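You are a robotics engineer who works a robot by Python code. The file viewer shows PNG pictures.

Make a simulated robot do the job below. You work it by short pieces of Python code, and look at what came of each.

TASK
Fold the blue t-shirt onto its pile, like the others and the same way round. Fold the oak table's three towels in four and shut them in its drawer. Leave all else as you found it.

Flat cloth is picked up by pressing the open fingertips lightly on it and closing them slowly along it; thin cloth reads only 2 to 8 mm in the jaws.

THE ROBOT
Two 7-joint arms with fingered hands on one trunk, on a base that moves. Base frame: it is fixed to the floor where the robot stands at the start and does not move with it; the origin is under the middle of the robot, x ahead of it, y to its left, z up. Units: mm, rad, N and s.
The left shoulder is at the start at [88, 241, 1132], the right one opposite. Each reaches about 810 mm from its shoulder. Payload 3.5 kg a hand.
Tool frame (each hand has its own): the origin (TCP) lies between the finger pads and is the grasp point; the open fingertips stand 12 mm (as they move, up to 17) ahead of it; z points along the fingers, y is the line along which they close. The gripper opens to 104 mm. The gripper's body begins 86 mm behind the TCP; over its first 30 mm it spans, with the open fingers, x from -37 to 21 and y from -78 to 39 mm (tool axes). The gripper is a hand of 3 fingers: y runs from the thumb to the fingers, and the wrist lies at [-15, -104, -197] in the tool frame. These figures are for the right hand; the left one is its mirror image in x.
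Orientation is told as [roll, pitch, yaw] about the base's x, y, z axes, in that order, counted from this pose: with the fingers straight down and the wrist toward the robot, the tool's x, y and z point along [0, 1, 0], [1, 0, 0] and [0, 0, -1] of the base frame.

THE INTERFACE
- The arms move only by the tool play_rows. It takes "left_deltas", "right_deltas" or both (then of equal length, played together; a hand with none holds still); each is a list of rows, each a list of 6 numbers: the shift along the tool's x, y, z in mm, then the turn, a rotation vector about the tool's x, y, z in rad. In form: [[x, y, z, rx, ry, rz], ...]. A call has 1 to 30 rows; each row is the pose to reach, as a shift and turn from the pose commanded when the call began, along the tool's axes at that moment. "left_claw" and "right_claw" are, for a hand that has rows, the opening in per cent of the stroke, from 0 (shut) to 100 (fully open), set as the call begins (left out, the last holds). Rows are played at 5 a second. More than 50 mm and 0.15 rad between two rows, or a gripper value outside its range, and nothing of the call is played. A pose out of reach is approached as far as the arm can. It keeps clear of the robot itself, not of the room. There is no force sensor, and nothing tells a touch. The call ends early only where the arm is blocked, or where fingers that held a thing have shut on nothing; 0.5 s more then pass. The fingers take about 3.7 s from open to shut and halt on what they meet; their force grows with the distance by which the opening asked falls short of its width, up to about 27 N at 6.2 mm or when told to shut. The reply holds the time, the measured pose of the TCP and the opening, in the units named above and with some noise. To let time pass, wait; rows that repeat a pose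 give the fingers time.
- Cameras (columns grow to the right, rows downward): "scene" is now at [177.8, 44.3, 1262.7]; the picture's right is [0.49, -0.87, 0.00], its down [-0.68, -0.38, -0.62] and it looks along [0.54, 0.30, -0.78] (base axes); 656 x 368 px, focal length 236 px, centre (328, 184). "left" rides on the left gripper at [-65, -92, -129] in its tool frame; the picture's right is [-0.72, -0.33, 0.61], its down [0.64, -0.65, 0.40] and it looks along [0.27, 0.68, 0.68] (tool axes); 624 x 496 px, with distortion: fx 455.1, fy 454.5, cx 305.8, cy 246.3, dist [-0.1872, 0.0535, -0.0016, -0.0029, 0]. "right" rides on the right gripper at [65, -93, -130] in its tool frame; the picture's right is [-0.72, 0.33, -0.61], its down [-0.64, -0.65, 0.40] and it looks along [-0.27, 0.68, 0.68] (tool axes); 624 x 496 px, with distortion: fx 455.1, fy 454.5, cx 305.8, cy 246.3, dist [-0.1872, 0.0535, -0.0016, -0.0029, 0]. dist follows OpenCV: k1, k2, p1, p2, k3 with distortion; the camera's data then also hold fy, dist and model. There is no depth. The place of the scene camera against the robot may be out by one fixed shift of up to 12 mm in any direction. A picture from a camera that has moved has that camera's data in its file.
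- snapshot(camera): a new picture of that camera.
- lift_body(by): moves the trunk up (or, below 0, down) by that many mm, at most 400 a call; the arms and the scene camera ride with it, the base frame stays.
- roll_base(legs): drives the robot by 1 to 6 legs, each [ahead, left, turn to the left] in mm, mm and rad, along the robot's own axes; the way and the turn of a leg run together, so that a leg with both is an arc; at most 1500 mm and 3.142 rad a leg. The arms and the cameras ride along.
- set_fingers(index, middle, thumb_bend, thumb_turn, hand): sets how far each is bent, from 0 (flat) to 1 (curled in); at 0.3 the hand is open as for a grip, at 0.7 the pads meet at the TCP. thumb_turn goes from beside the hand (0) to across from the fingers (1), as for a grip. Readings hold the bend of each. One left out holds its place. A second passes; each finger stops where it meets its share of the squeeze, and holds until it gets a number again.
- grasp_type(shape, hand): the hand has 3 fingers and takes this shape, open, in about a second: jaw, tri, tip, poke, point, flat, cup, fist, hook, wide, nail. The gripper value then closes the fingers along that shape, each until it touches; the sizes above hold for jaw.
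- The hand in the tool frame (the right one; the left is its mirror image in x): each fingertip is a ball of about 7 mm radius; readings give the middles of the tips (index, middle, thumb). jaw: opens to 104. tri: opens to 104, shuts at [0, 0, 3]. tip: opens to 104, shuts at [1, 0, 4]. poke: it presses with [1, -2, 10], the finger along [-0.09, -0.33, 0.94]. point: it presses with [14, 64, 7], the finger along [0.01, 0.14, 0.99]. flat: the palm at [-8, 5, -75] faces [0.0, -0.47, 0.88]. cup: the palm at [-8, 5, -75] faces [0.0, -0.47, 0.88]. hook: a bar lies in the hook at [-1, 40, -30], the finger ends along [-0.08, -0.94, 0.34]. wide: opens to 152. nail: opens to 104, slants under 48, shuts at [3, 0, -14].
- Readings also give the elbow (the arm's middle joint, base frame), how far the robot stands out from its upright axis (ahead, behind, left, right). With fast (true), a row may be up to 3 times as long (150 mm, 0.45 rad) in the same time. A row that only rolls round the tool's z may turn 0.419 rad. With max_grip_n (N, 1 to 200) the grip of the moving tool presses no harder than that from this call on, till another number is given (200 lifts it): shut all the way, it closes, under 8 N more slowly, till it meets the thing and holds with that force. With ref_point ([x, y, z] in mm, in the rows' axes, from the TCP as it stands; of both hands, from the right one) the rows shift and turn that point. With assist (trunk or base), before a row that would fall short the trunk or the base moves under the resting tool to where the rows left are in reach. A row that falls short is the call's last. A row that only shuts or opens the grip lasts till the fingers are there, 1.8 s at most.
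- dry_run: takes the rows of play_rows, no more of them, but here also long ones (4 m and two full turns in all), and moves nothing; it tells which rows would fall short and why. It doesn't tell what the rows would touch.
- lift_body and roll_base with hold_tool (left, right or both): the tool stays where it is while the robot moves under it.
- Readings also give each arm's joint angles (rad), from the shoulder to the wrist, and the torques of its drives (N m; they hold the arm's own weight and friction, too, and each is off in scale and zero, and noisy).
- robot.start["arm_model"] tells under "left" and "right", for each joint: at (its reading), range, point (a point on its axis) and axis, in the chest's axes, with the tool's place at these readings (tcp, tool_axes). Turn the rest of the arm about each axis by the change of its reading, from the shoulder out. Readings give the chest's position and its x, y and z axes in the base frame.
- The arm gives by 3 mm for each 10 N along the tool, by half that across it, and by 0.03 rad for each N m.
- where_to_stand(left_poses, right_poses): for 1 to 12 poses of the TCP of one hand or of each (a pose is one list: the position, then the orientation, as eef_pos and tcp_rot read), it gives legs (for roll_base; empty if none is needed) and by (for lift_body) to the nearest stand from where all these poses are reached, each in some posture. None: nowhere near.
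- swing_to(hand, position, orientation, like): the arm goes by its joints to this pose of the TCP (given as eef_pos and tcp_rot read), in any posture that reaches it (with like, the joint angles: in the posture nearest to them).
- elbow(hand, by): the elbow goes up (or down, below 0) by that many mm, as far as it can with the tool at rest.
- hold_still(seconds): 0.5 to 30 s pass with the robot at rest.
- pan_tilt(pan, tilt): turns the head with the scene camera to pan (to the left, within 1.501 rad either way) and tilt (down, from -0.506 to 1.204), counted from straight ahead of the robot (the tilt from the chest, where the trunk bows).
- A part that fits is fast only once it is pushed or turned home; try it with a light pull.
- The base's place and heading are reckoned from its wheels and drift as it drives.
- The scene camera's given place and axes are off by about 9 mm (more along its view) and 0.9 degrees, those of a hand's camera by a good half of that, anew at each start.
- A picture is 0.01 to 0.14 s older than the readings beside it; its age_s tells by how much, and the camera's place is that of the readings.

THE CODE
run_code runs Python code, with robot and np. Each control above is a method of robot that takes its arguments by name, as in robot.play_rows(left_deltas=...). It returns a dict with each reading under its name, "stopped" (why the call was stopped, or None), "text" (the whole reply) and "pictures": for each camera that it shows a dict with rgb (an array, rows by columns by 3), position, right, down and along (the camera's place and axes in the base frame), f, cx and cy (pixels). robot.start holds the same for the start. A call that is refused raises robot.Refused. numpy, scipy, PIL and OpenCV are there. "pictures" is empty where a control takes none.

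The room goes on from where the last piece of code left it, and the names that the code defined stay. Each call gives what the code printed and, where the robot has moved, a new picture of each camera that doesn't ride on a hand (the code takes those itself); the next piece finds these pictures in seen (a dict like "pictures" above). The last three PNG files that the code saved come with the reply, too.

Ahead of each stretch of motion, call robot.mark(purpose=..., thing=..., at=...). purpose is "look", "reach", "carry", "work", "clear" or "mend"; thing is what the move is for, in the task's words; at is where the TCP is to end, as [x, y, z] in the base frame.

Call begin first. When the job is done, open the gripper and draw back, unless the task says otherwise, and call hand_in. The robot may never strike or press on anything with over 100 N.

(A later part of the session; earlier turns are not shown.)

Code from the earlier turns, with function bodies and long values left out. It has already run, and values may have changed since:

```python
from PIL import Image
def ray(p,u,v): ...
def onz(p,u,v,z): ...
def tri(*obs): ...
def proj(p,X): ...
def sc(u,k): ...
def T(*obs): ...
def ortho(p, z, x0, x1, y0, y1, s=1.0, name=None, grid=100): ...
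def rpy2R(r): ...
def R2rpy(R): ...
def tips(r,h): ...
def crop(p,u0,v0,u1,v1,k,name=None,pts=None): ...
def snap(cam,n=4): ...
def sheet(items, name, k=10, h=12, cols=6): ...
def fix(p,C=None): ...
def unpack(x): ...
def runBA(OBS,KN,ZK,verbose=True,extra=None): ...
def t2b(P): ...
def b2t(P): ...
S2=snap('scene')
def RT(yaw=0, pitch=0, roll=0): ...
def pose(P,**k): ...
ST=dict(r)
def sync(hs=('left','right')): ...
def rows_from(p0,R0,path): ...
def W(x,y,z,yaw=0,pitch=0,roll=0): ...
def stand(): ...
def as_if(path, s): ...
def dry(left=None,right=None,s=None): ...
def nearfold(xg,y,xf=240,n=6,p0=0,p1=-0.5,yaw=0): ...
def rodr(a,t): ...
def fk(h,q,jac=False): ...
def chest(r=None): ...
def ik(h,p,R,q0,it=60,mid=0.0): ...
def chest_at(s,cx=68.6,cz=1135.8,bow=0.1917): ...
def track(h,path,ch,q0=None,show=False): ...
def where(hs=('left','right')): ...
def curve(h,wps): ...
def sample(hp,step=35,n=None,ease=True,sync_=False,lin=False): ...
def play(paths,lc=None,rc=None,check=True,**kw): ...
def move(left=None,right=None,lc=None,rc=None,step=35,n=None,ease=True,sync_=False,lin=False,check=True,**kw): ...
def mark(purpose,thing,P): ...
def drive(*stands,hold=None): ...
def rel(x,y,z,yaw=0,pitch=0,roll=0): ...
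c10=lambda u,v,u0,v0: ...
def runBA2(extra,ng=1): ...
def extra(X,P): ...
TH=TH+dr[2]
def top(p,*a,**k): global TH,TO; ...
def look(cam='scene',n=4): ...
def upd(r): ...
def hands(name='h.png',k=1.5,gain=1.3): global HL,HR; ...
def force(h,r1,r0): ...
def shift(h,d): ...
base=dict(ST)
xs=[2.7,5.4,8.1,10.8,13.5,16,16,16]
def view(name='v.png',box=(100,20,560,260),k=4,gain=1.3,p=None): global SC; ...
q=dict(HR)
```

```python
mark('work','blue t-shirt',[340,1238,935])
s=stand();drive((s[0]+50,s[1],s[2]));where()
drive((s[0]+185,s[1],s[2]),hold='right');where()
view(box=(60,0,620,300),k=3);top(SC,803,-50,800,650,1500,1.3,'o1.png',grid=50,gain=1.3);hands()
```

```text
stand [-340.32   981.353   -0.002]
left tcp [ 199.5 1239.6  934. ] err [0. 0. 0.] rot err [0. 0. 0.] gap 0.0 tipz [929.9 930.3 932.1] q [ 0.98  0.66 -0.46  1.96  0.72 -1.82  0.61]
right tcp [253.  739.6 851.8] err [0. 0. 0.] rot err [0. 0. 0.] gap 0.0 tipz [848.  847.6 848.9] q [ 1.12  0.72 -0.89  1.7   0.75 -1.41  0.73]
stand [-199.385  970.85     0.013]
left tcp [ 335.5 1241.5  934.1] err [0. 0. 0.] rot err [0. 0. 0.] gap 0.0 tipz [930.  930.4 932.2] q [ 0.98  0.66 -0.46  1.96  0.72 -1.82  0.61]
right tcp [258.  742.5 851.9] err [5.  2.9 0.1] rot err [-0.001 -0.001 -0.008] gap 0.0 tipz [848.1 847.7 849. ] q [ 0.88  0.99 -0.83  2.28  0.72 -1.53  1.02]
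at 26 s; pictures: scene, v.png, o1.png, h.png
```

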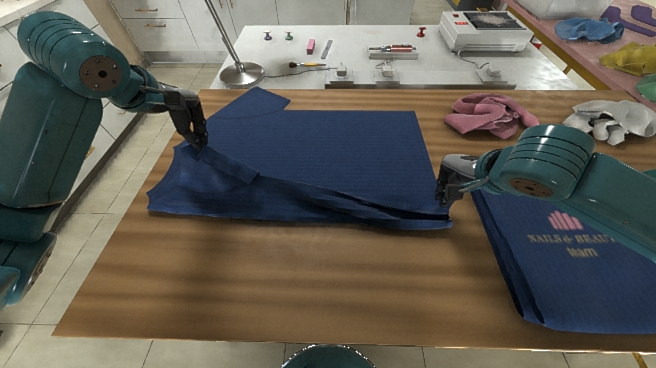

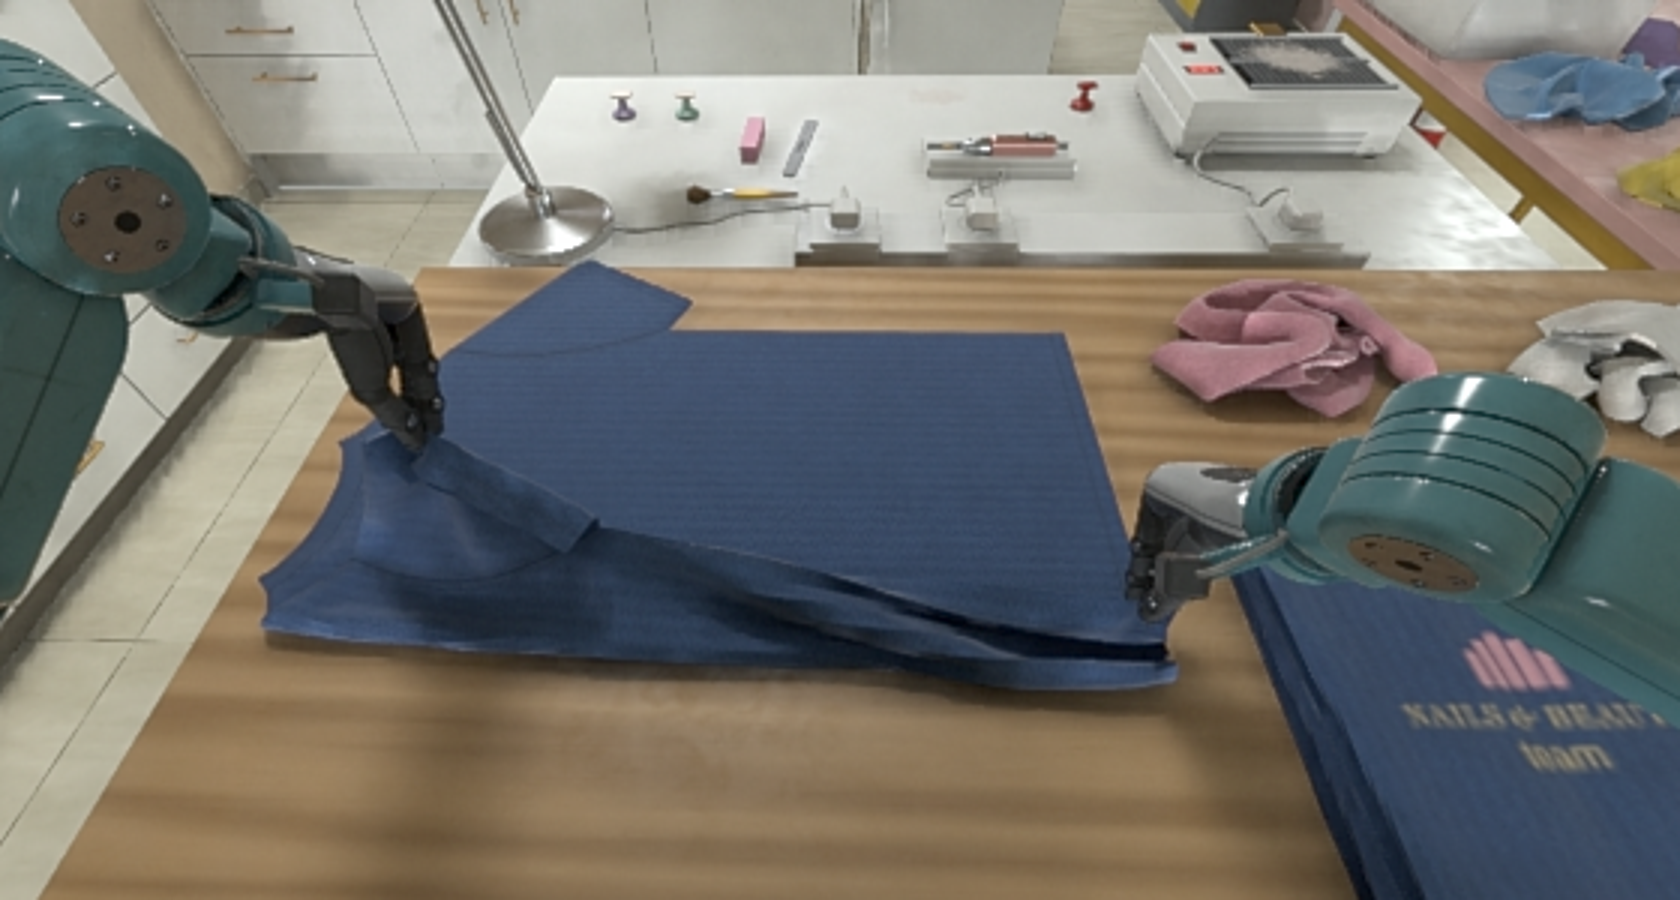

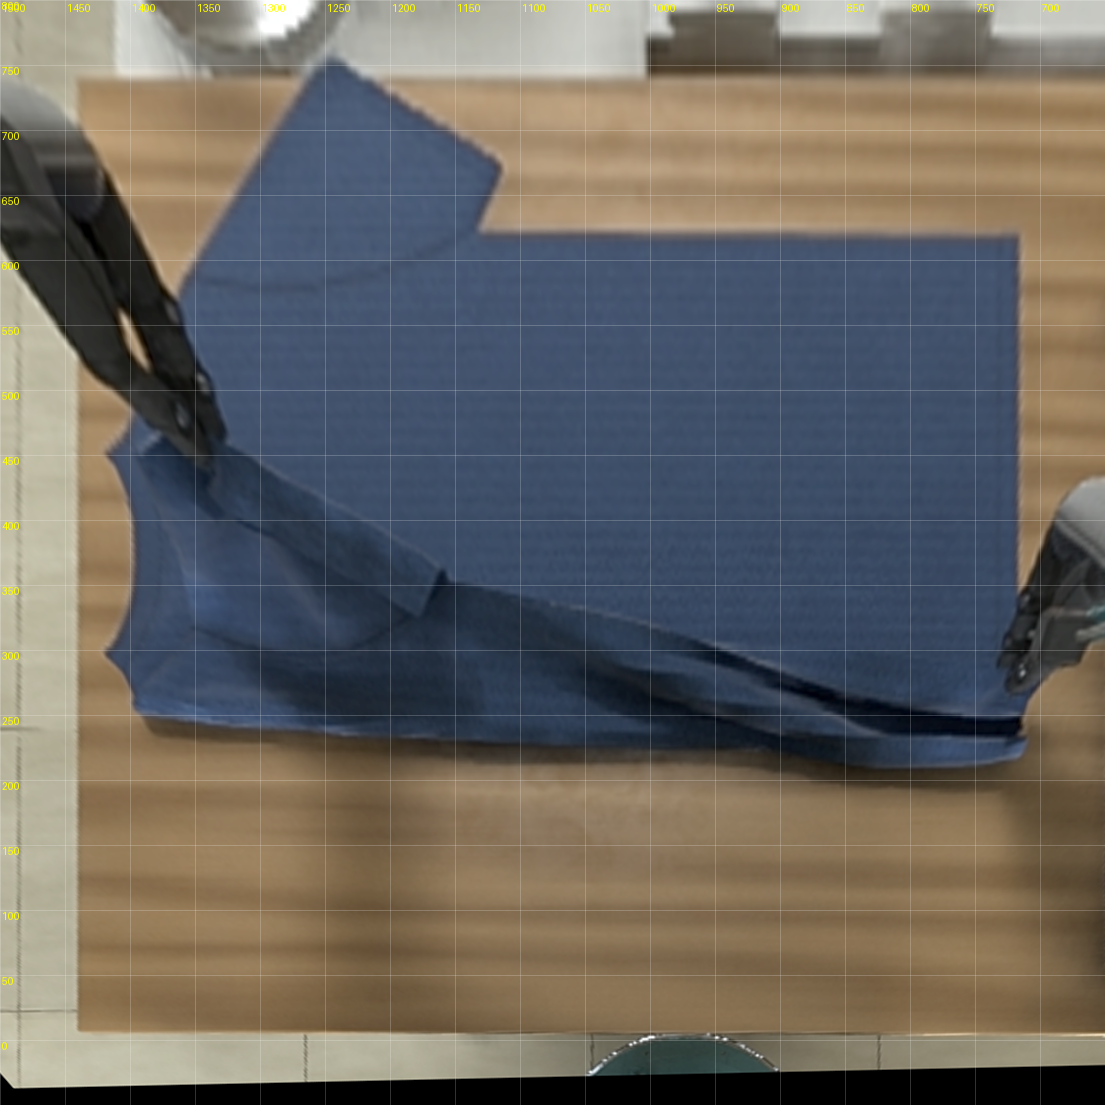

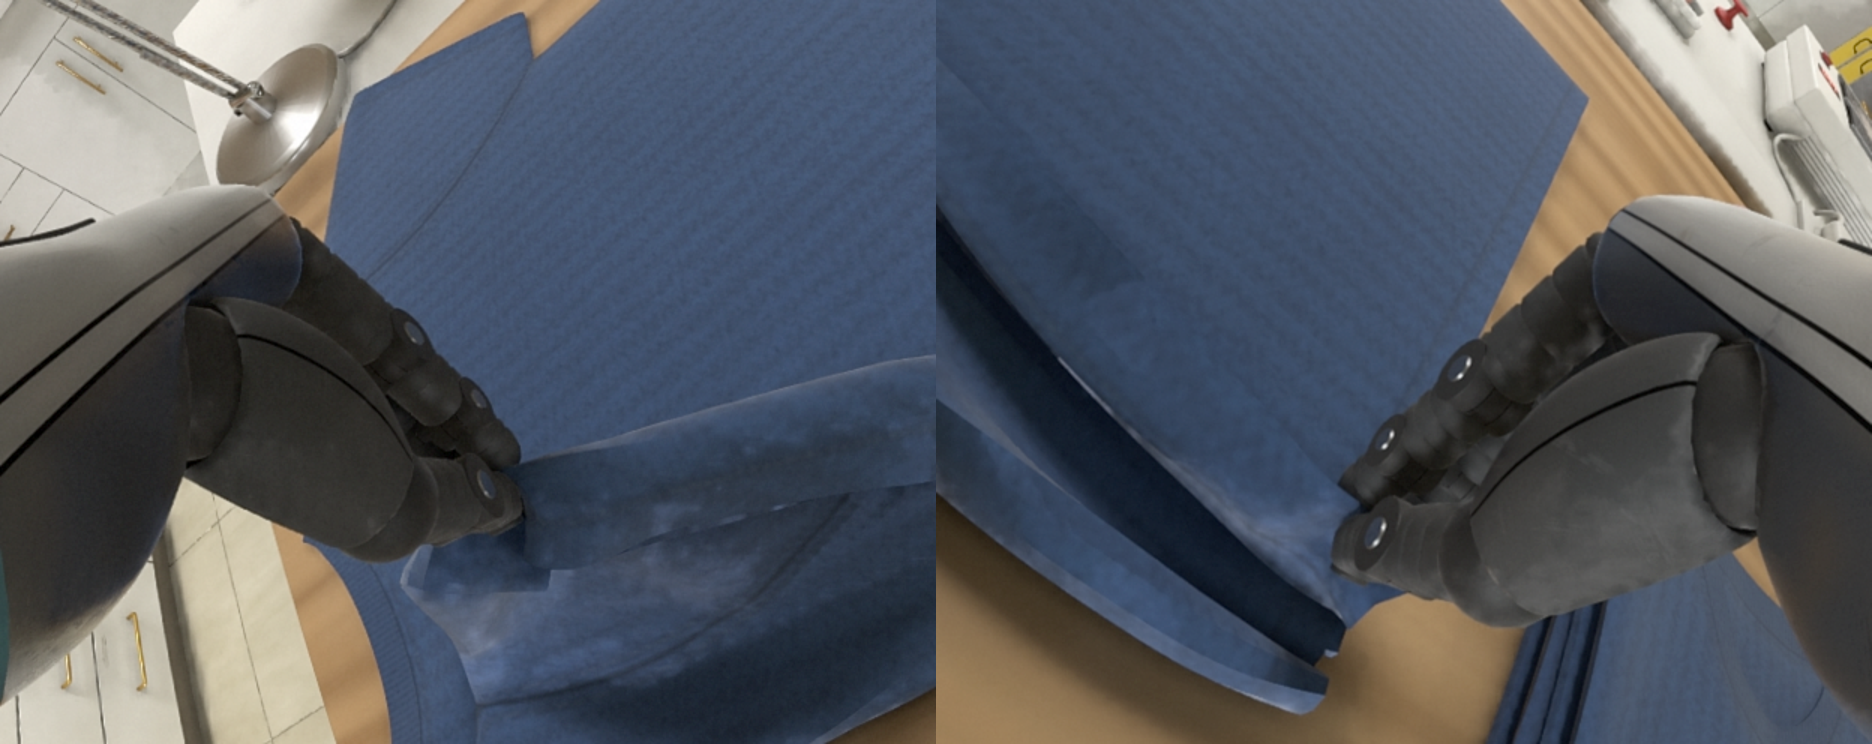

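```python
sync()
mark('work','blue t-shirt',[398,1238,824])
move([W(372,1239,885,pitch=-.35),W(398,1238,826,pitch=-.65)],[W(298,740,843,pitch=-.35),W(328,738,824,pitch=-.65)],step=18,sync_=True);where()
view(box=(60,0,620,300),k=3);top(SC,806,-50,800,650,1500,1.3,'o1.png',grid=50,gain=1.3);hands()
```

```text
left tcp [ 397.5 1238.   826.1] err [-0.5 -0.   0.1] rot err [-0.006  0.001 -0.003] gap 0.0 tipz [822.  821.7 829.3] q [ 1.32  0.29 -0.67  0.78  0.72 -1.72  0.21]
right tcp [327.4 738.5 824.6] err [-0.6  0.5  0.6] rot err [-0.006  0.001  0.001] gap 0.0 tipz [821.  820.2 827.7] q [ 1.19  0.6  -0.91  1.39  1.04 -1.76  0.6 ]
at 30 s; pictures: scene, v.png, o1.png, h.png
```

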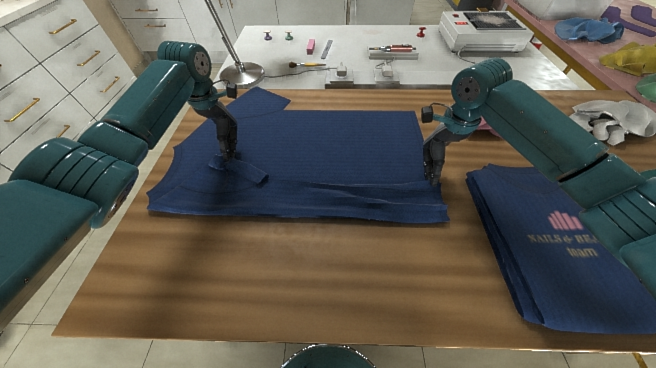

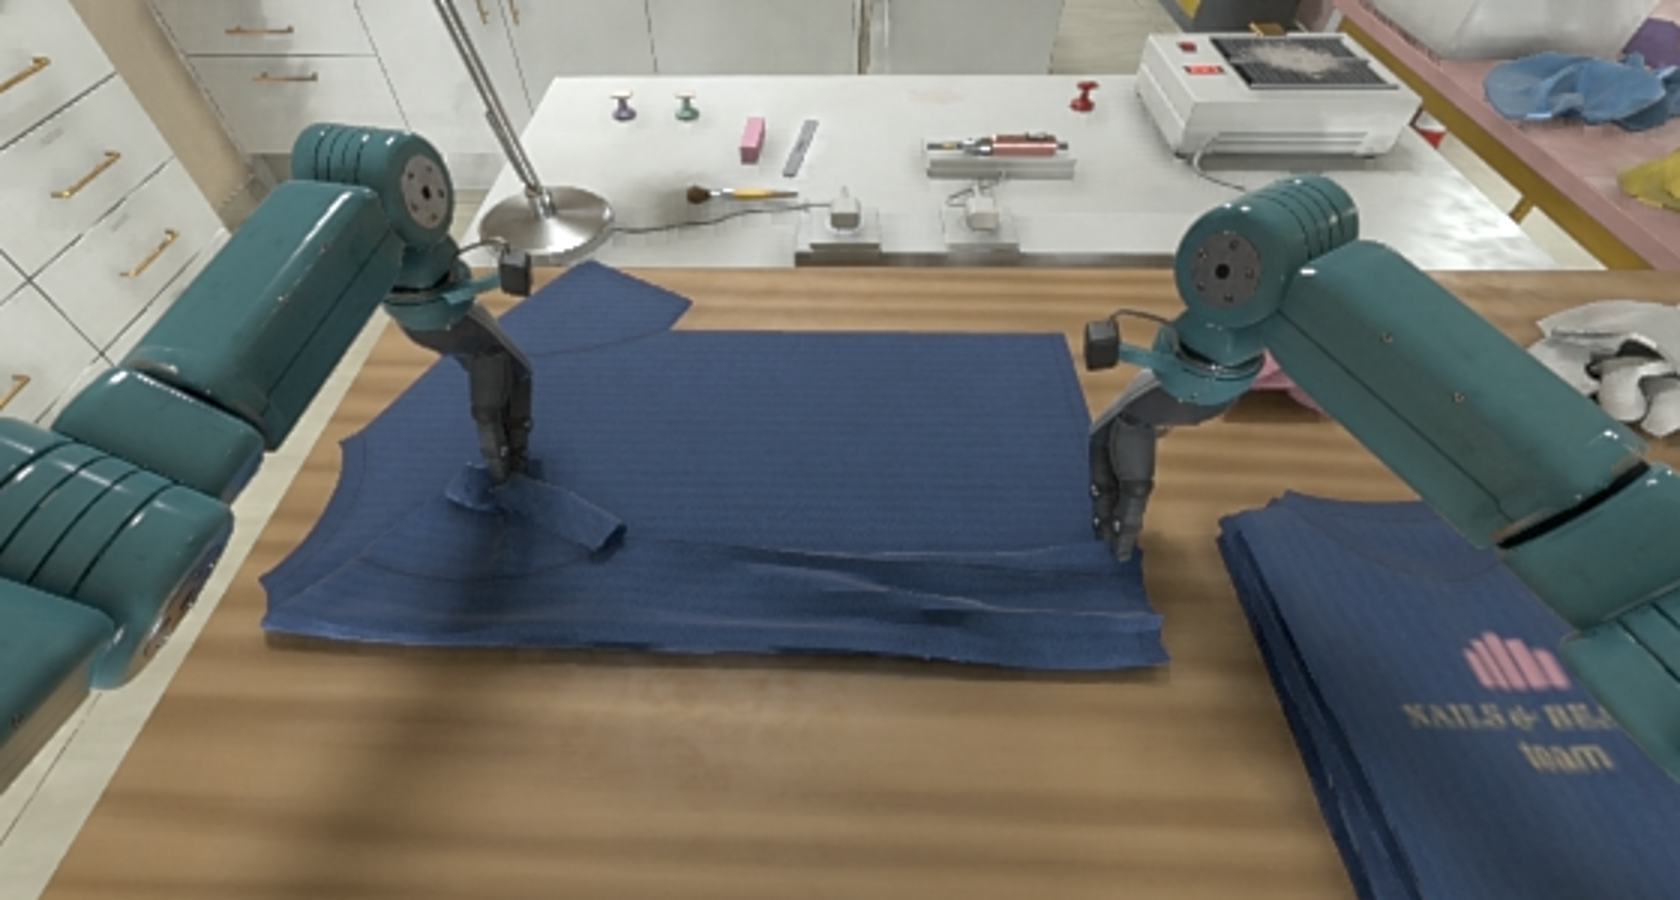

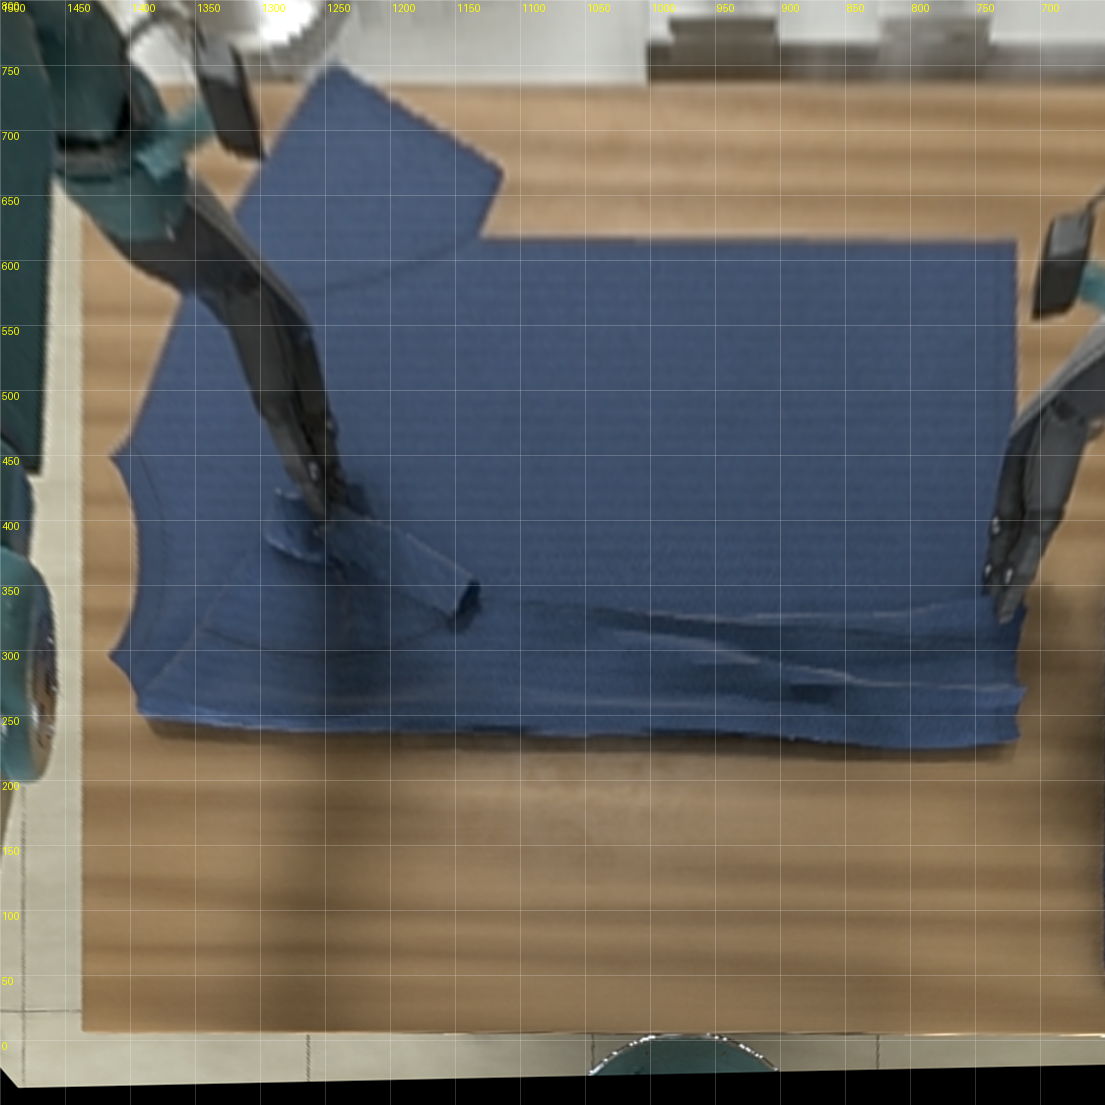

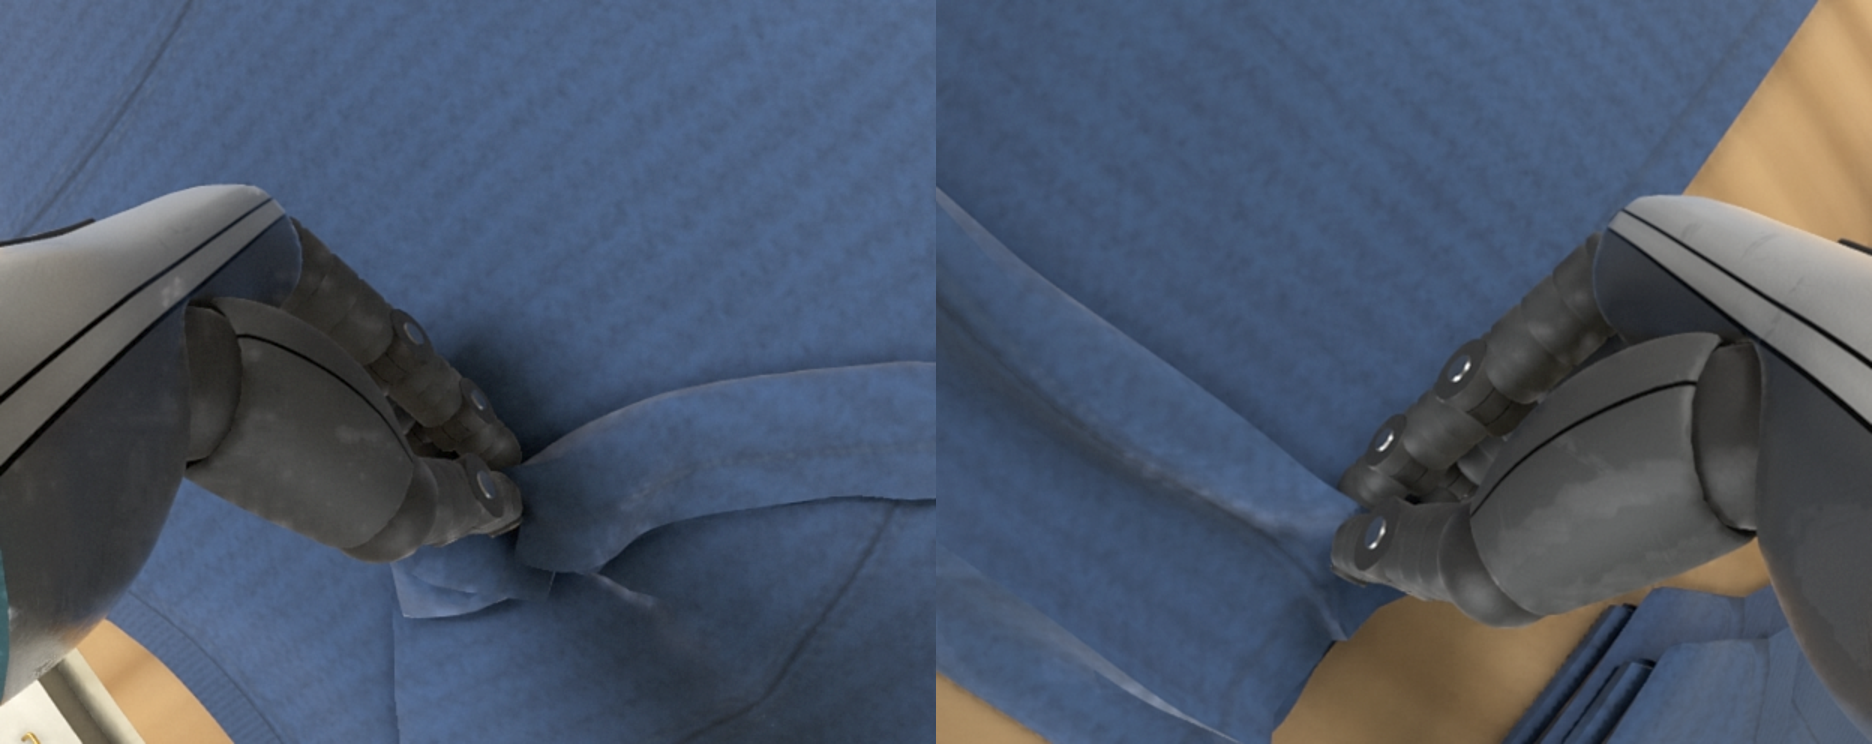

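```python
move([W(402,1238,826,pitch=-.6)],[W(346,738,823,pitch=-.6)],n=2,check=False)
mark('clear','blue t-shirt',[480,1238,850])
move([W(408,1238,825,pitch=-.35),W(425,1238,822,pitch=-.05),W(478,1238,822,pitch=.1),W(492,1238,860,pitch=.1)],[W(352,738,823,pitch=-.35),W(366,738,822,pitch=-.05),W(405,738,822,pitch=.1),W(425,738,865,pitch=.1)],lc=28,rc=28,step=20,sync_=True);where()
view(box=(60,0,620,300),k=3);top(SC,806,-50,800,650,1500,1.3,'o1.png',grid=50,gain=1.3);hands()
```

```text
left tcp [ 491.4 1237.8  860.5] err [-0.6 -0.2  0.5] rot err [ 0.001 -0.003  0.001] gap 29.2 tipz [859.6 858.2 854.6] q [ 1.08  0.46 -0.6   1.31  0.5  -1.2   0.4 ]
right tcp [424.5 738.5 865.5] err [-0.5  0.5  0.5] rot err [ 0.002  0.002 -0.   ] gap 29.2 tipz [862.8 863.9 860.9] q [ 1.07  0.73 -0.87  1.72  0.59 -1.27  0.78]
at 35 s; pictures: scene, v.png, o1.png, h.png
```

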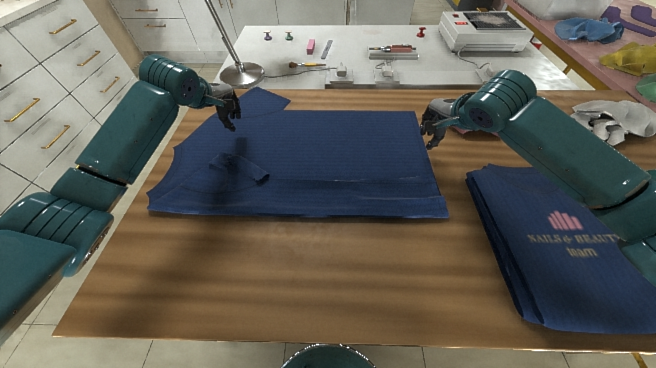

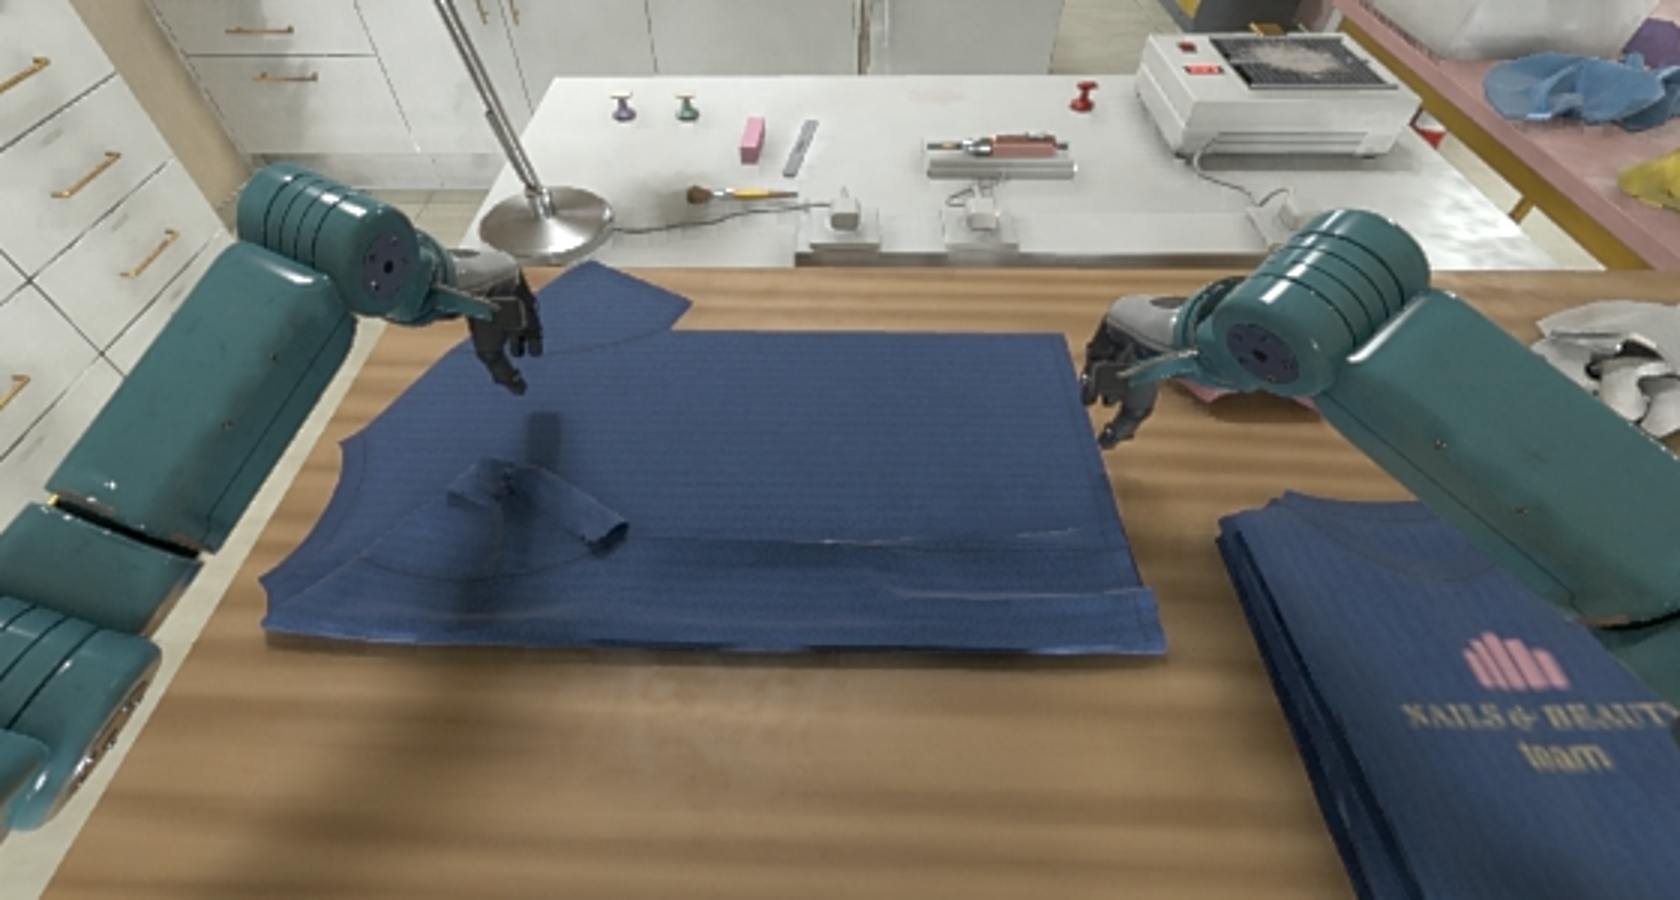

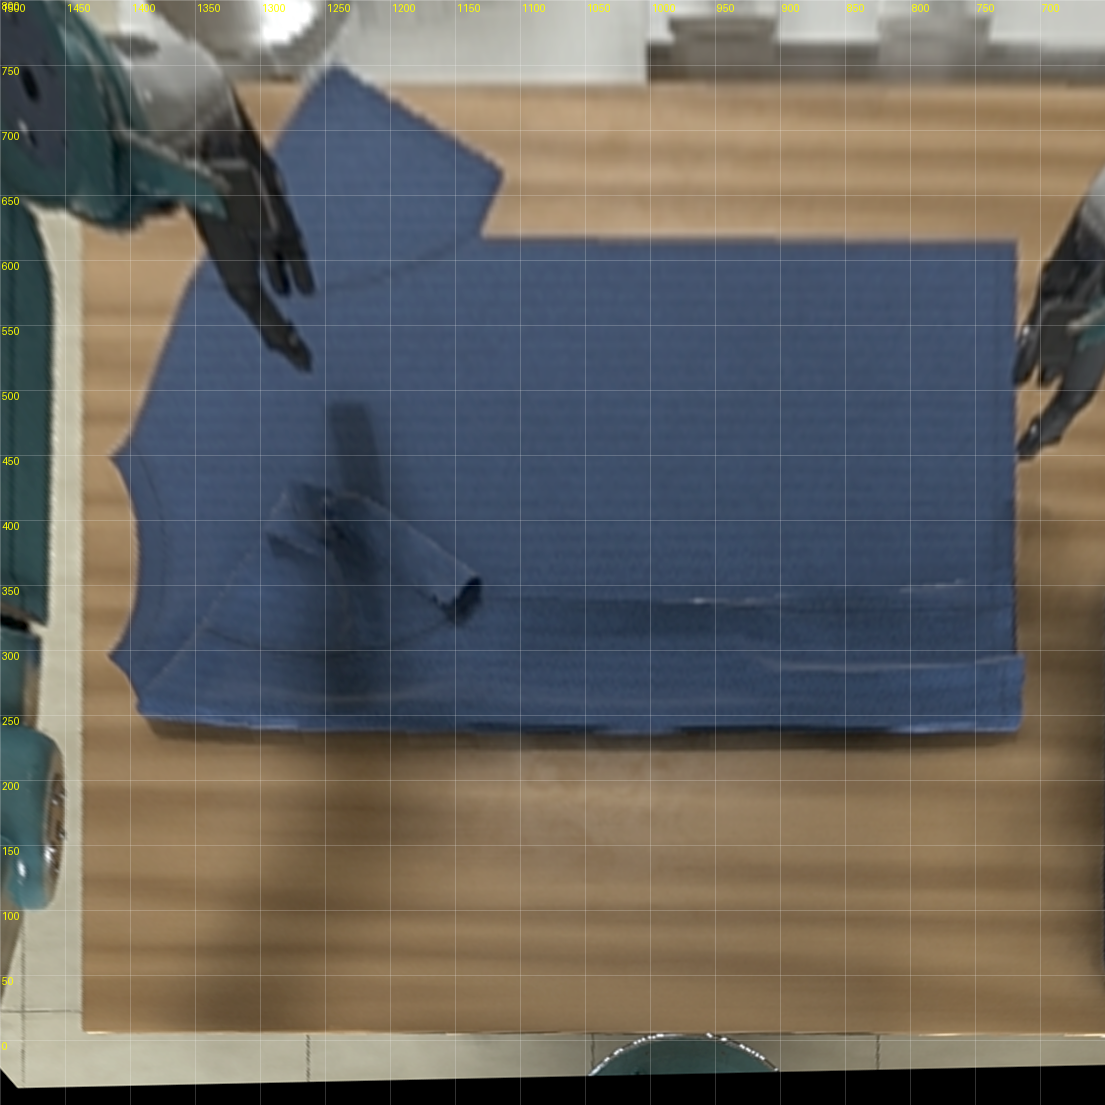

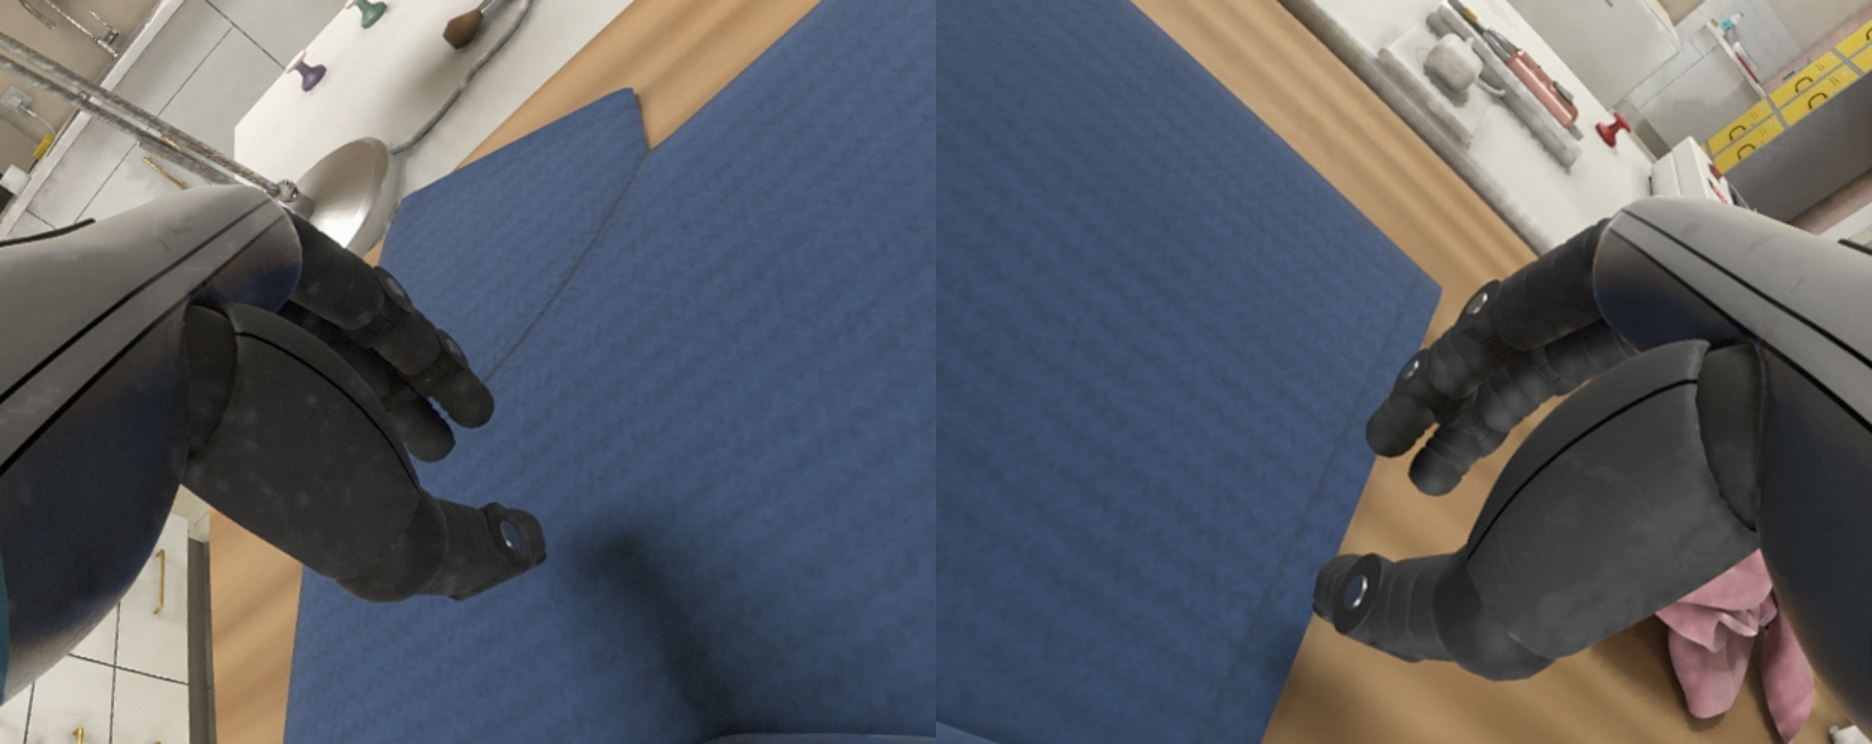

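```python
def wts(left=None,right=None):
    a={}
    for h,pa in(('left',left),('right',right)):
        if pa:a[h+'_poses']=[list(map(float,p))+list(map(float,R2rpy(R))) for p,R in pa]
    w=robot.where_to_stand(**a);l=w.get('legs')
    if l is None:return None
    x,y,h=ST['robot x, y, heading']
    for a_,b_,t in l:
        x+=a_*np.cos(h)-b_*np.sin(h);y+=a_*np.sin(h)+b_*np.cos(h);h+=t
    return b2t([x,y,0])[:2].round(),round(h-TH,2),w['by']
for x in (640,660,680,700,715):
    print(x,wts([W(x,1235,812)],[W(590,738,812)]),wts([W(x,1235,812),W(330,1235,830,pitch=.6)],[W(590,738,812),W(400,738,825,pitch=.6)]))
for sx in (-110,-90):
  for hd in (0,-.15,-.3):
    for dz in (0,):
      print(sx,hd,dry([W(708,1235,812)],[W(590,738,812)],(sx,1000,hd)).split('left fingertips')[0])
```

```text
640 None None
660 None None
680 None None
700 None None
715 None None
-110 0 left hand would fall short: row 1 (row 1: the arm is stretched; short by 53.0 mm and 0.035 rad; the last pose is in reach with the trunk moved by -150.0 mm; with assist the robot looks for a place from which the rows are in reach)

-110 -0.15 left hand would fall short: row 1 (row 1: the arm is stretched; short by 27.0 mm and 0.035 rad; the last pose is in reach with the trunk moved by -150.0 mm; with assist the robot looks for a place from which the rows are in reach)

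-110 -0.3 right hand would fall short: row 1 (row 1: the arm is stretched; short by 18.0 mm and 0.017 rad; the last pose is in reach with the trunk moved by -150.0 mm; with assist the robot looks for a place from which the rows are in reach)

-90 0 left hand would fall short: row 1 (row 1: the arm is stretched; short by 35.0 mm and 0.035 rad; the last pose is in reach with the trunk moved by -200.0 mm; with assist the robot looks for a place from which the rows are in reach)

-90 -0.15 left hand would fall short: row 1 (row 1: the arm is stretched; short by 4.0 mm and 0.0 rad; the last pose is in reach with the trunk moved by -100.0 mm; with assist the robot looks for a place from which the rows are in reach)

-90 -0.3 every row is in reach
at 35 s; pictures: scene
```

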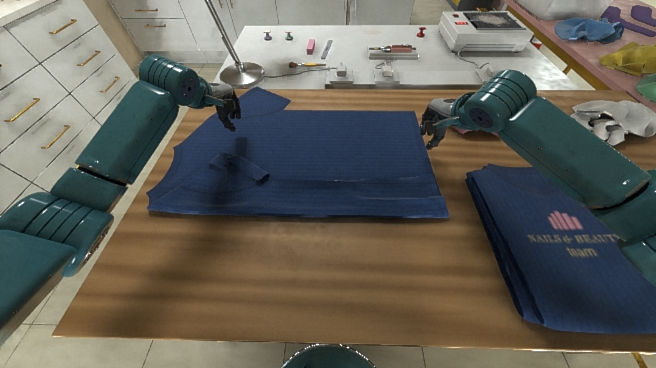

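```python
mark('look','gap between the trunk and the oak table',[491,1238,860])
upd(robot.pan_tilt(pan=0,tilt=1.2))
view(box=(0,0,656,368),k=3);top(SC,800,-350,800,500,1500,1,'o1.png',grid=50,gain=1.3);print(b2t(SC['position']),stand())
```

```text
[ -40.5062  978.0828 1240.3   ] [-199.6043  970.8058    0.0133]
at 36 s; pictures: scene, v.png, o1.png
```

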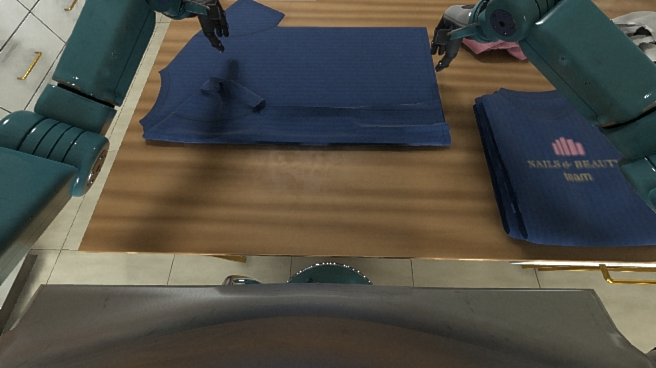

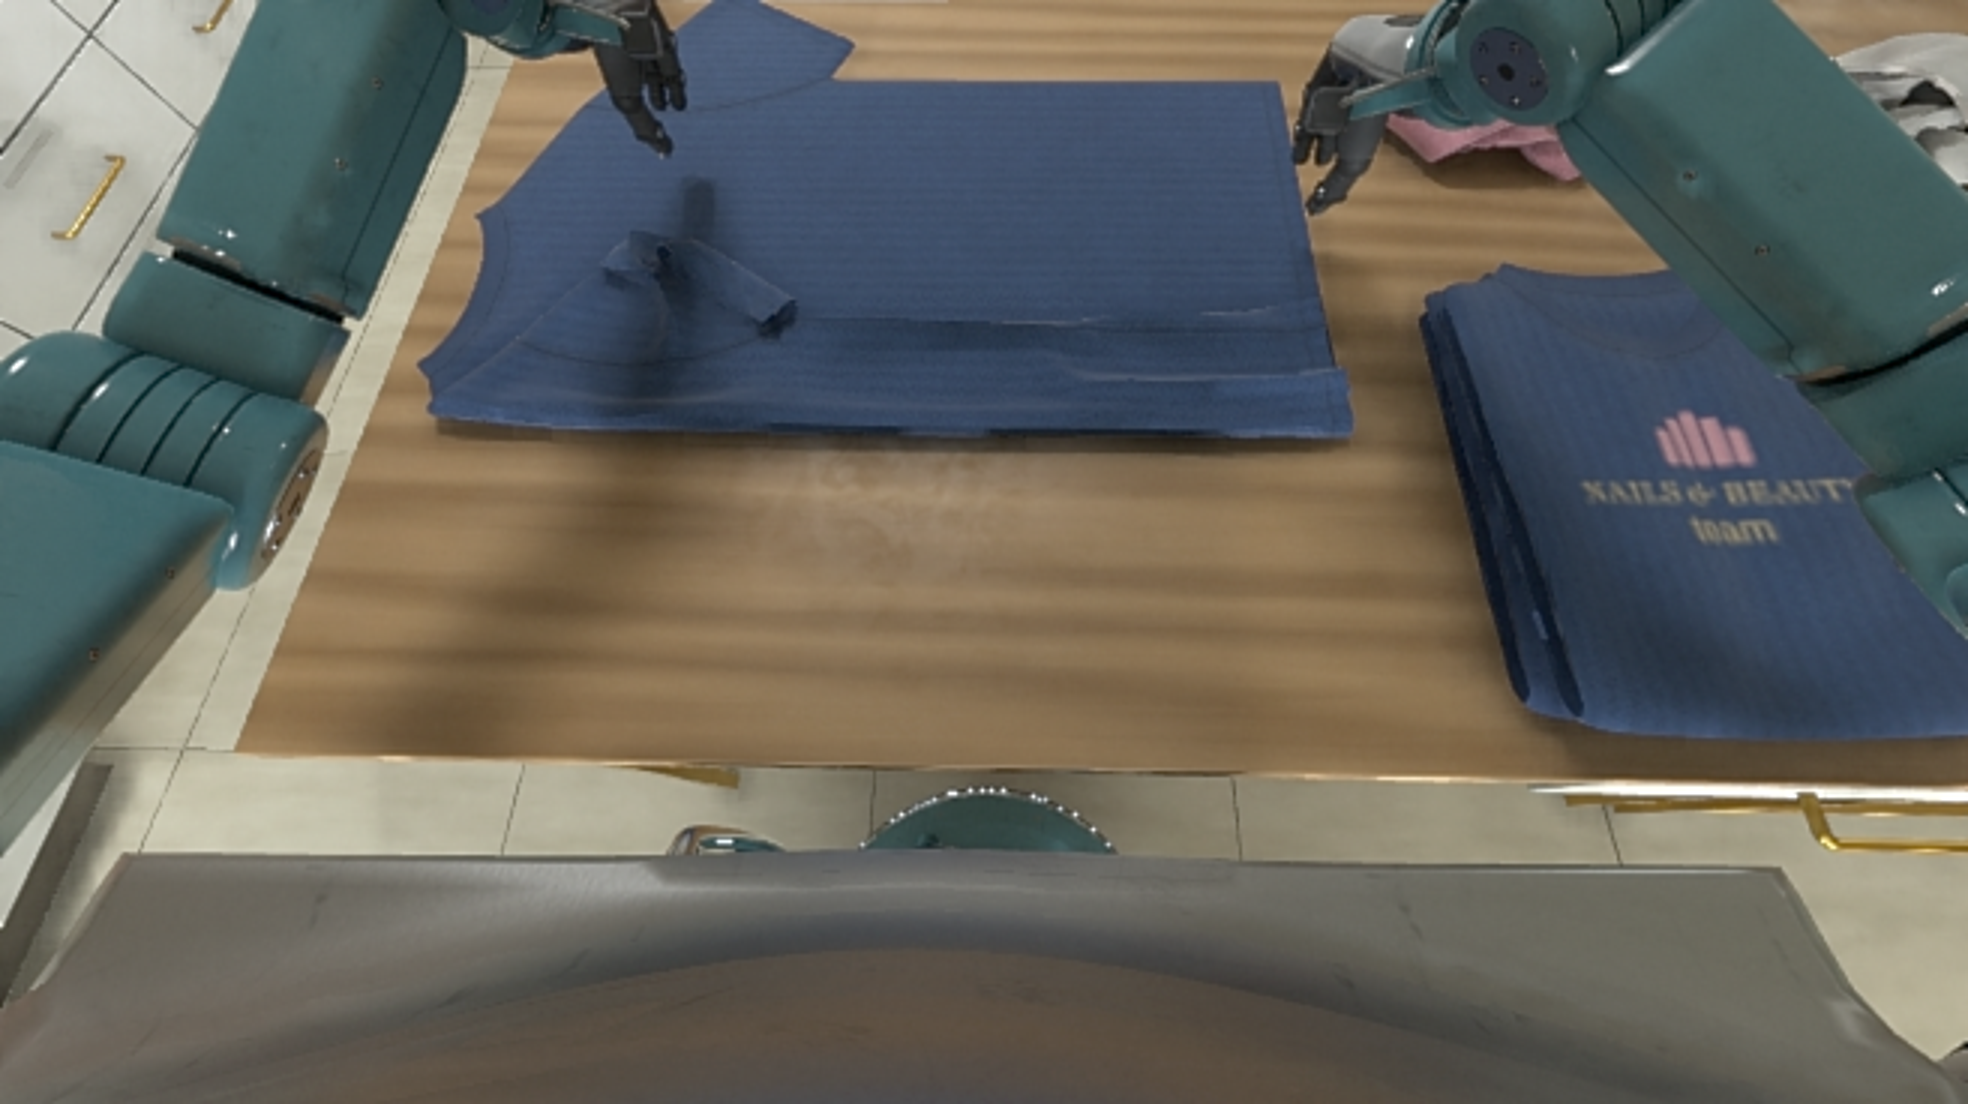

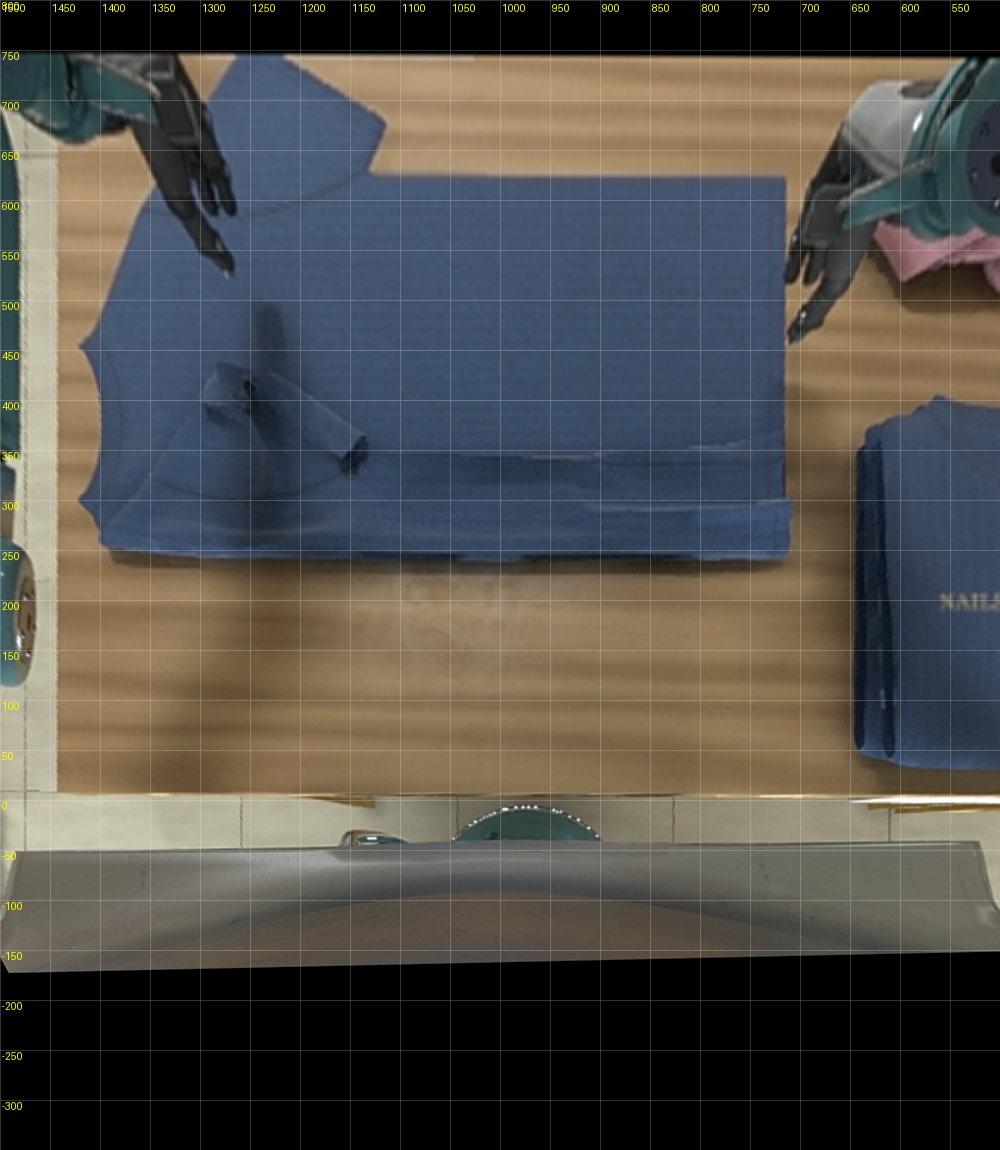

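```python
S4=SC
I=Image.new('RGB',(1800,1000))
for i,p in enumerate((S2,S4)): I.paste(top(p,835,-20,480,300,750,2,grid=50,gain=1.4),(900*i,0))
I.save('o0.png')
for sx,hd,xl in ((-95,-.25,700),(-95,-.25,708),(-100,-.25,700),(-92,-.24,708)):
    print(sx,hd,xl,dry([W(xl,1238,850),W(xl,1238,811)],[W(592,738,850),W(592,738,811)],(sx,1005,hd)).split('left fingertips')[0])
```

```text
-95 -0.25 700 every row is in reach

-95 -0.25 708 every row is in reach

-100 -0.25 700 every row is in reach

-92 -0.24 708 every row is in reach
at 36 s; pictures: scene, o0.png
```

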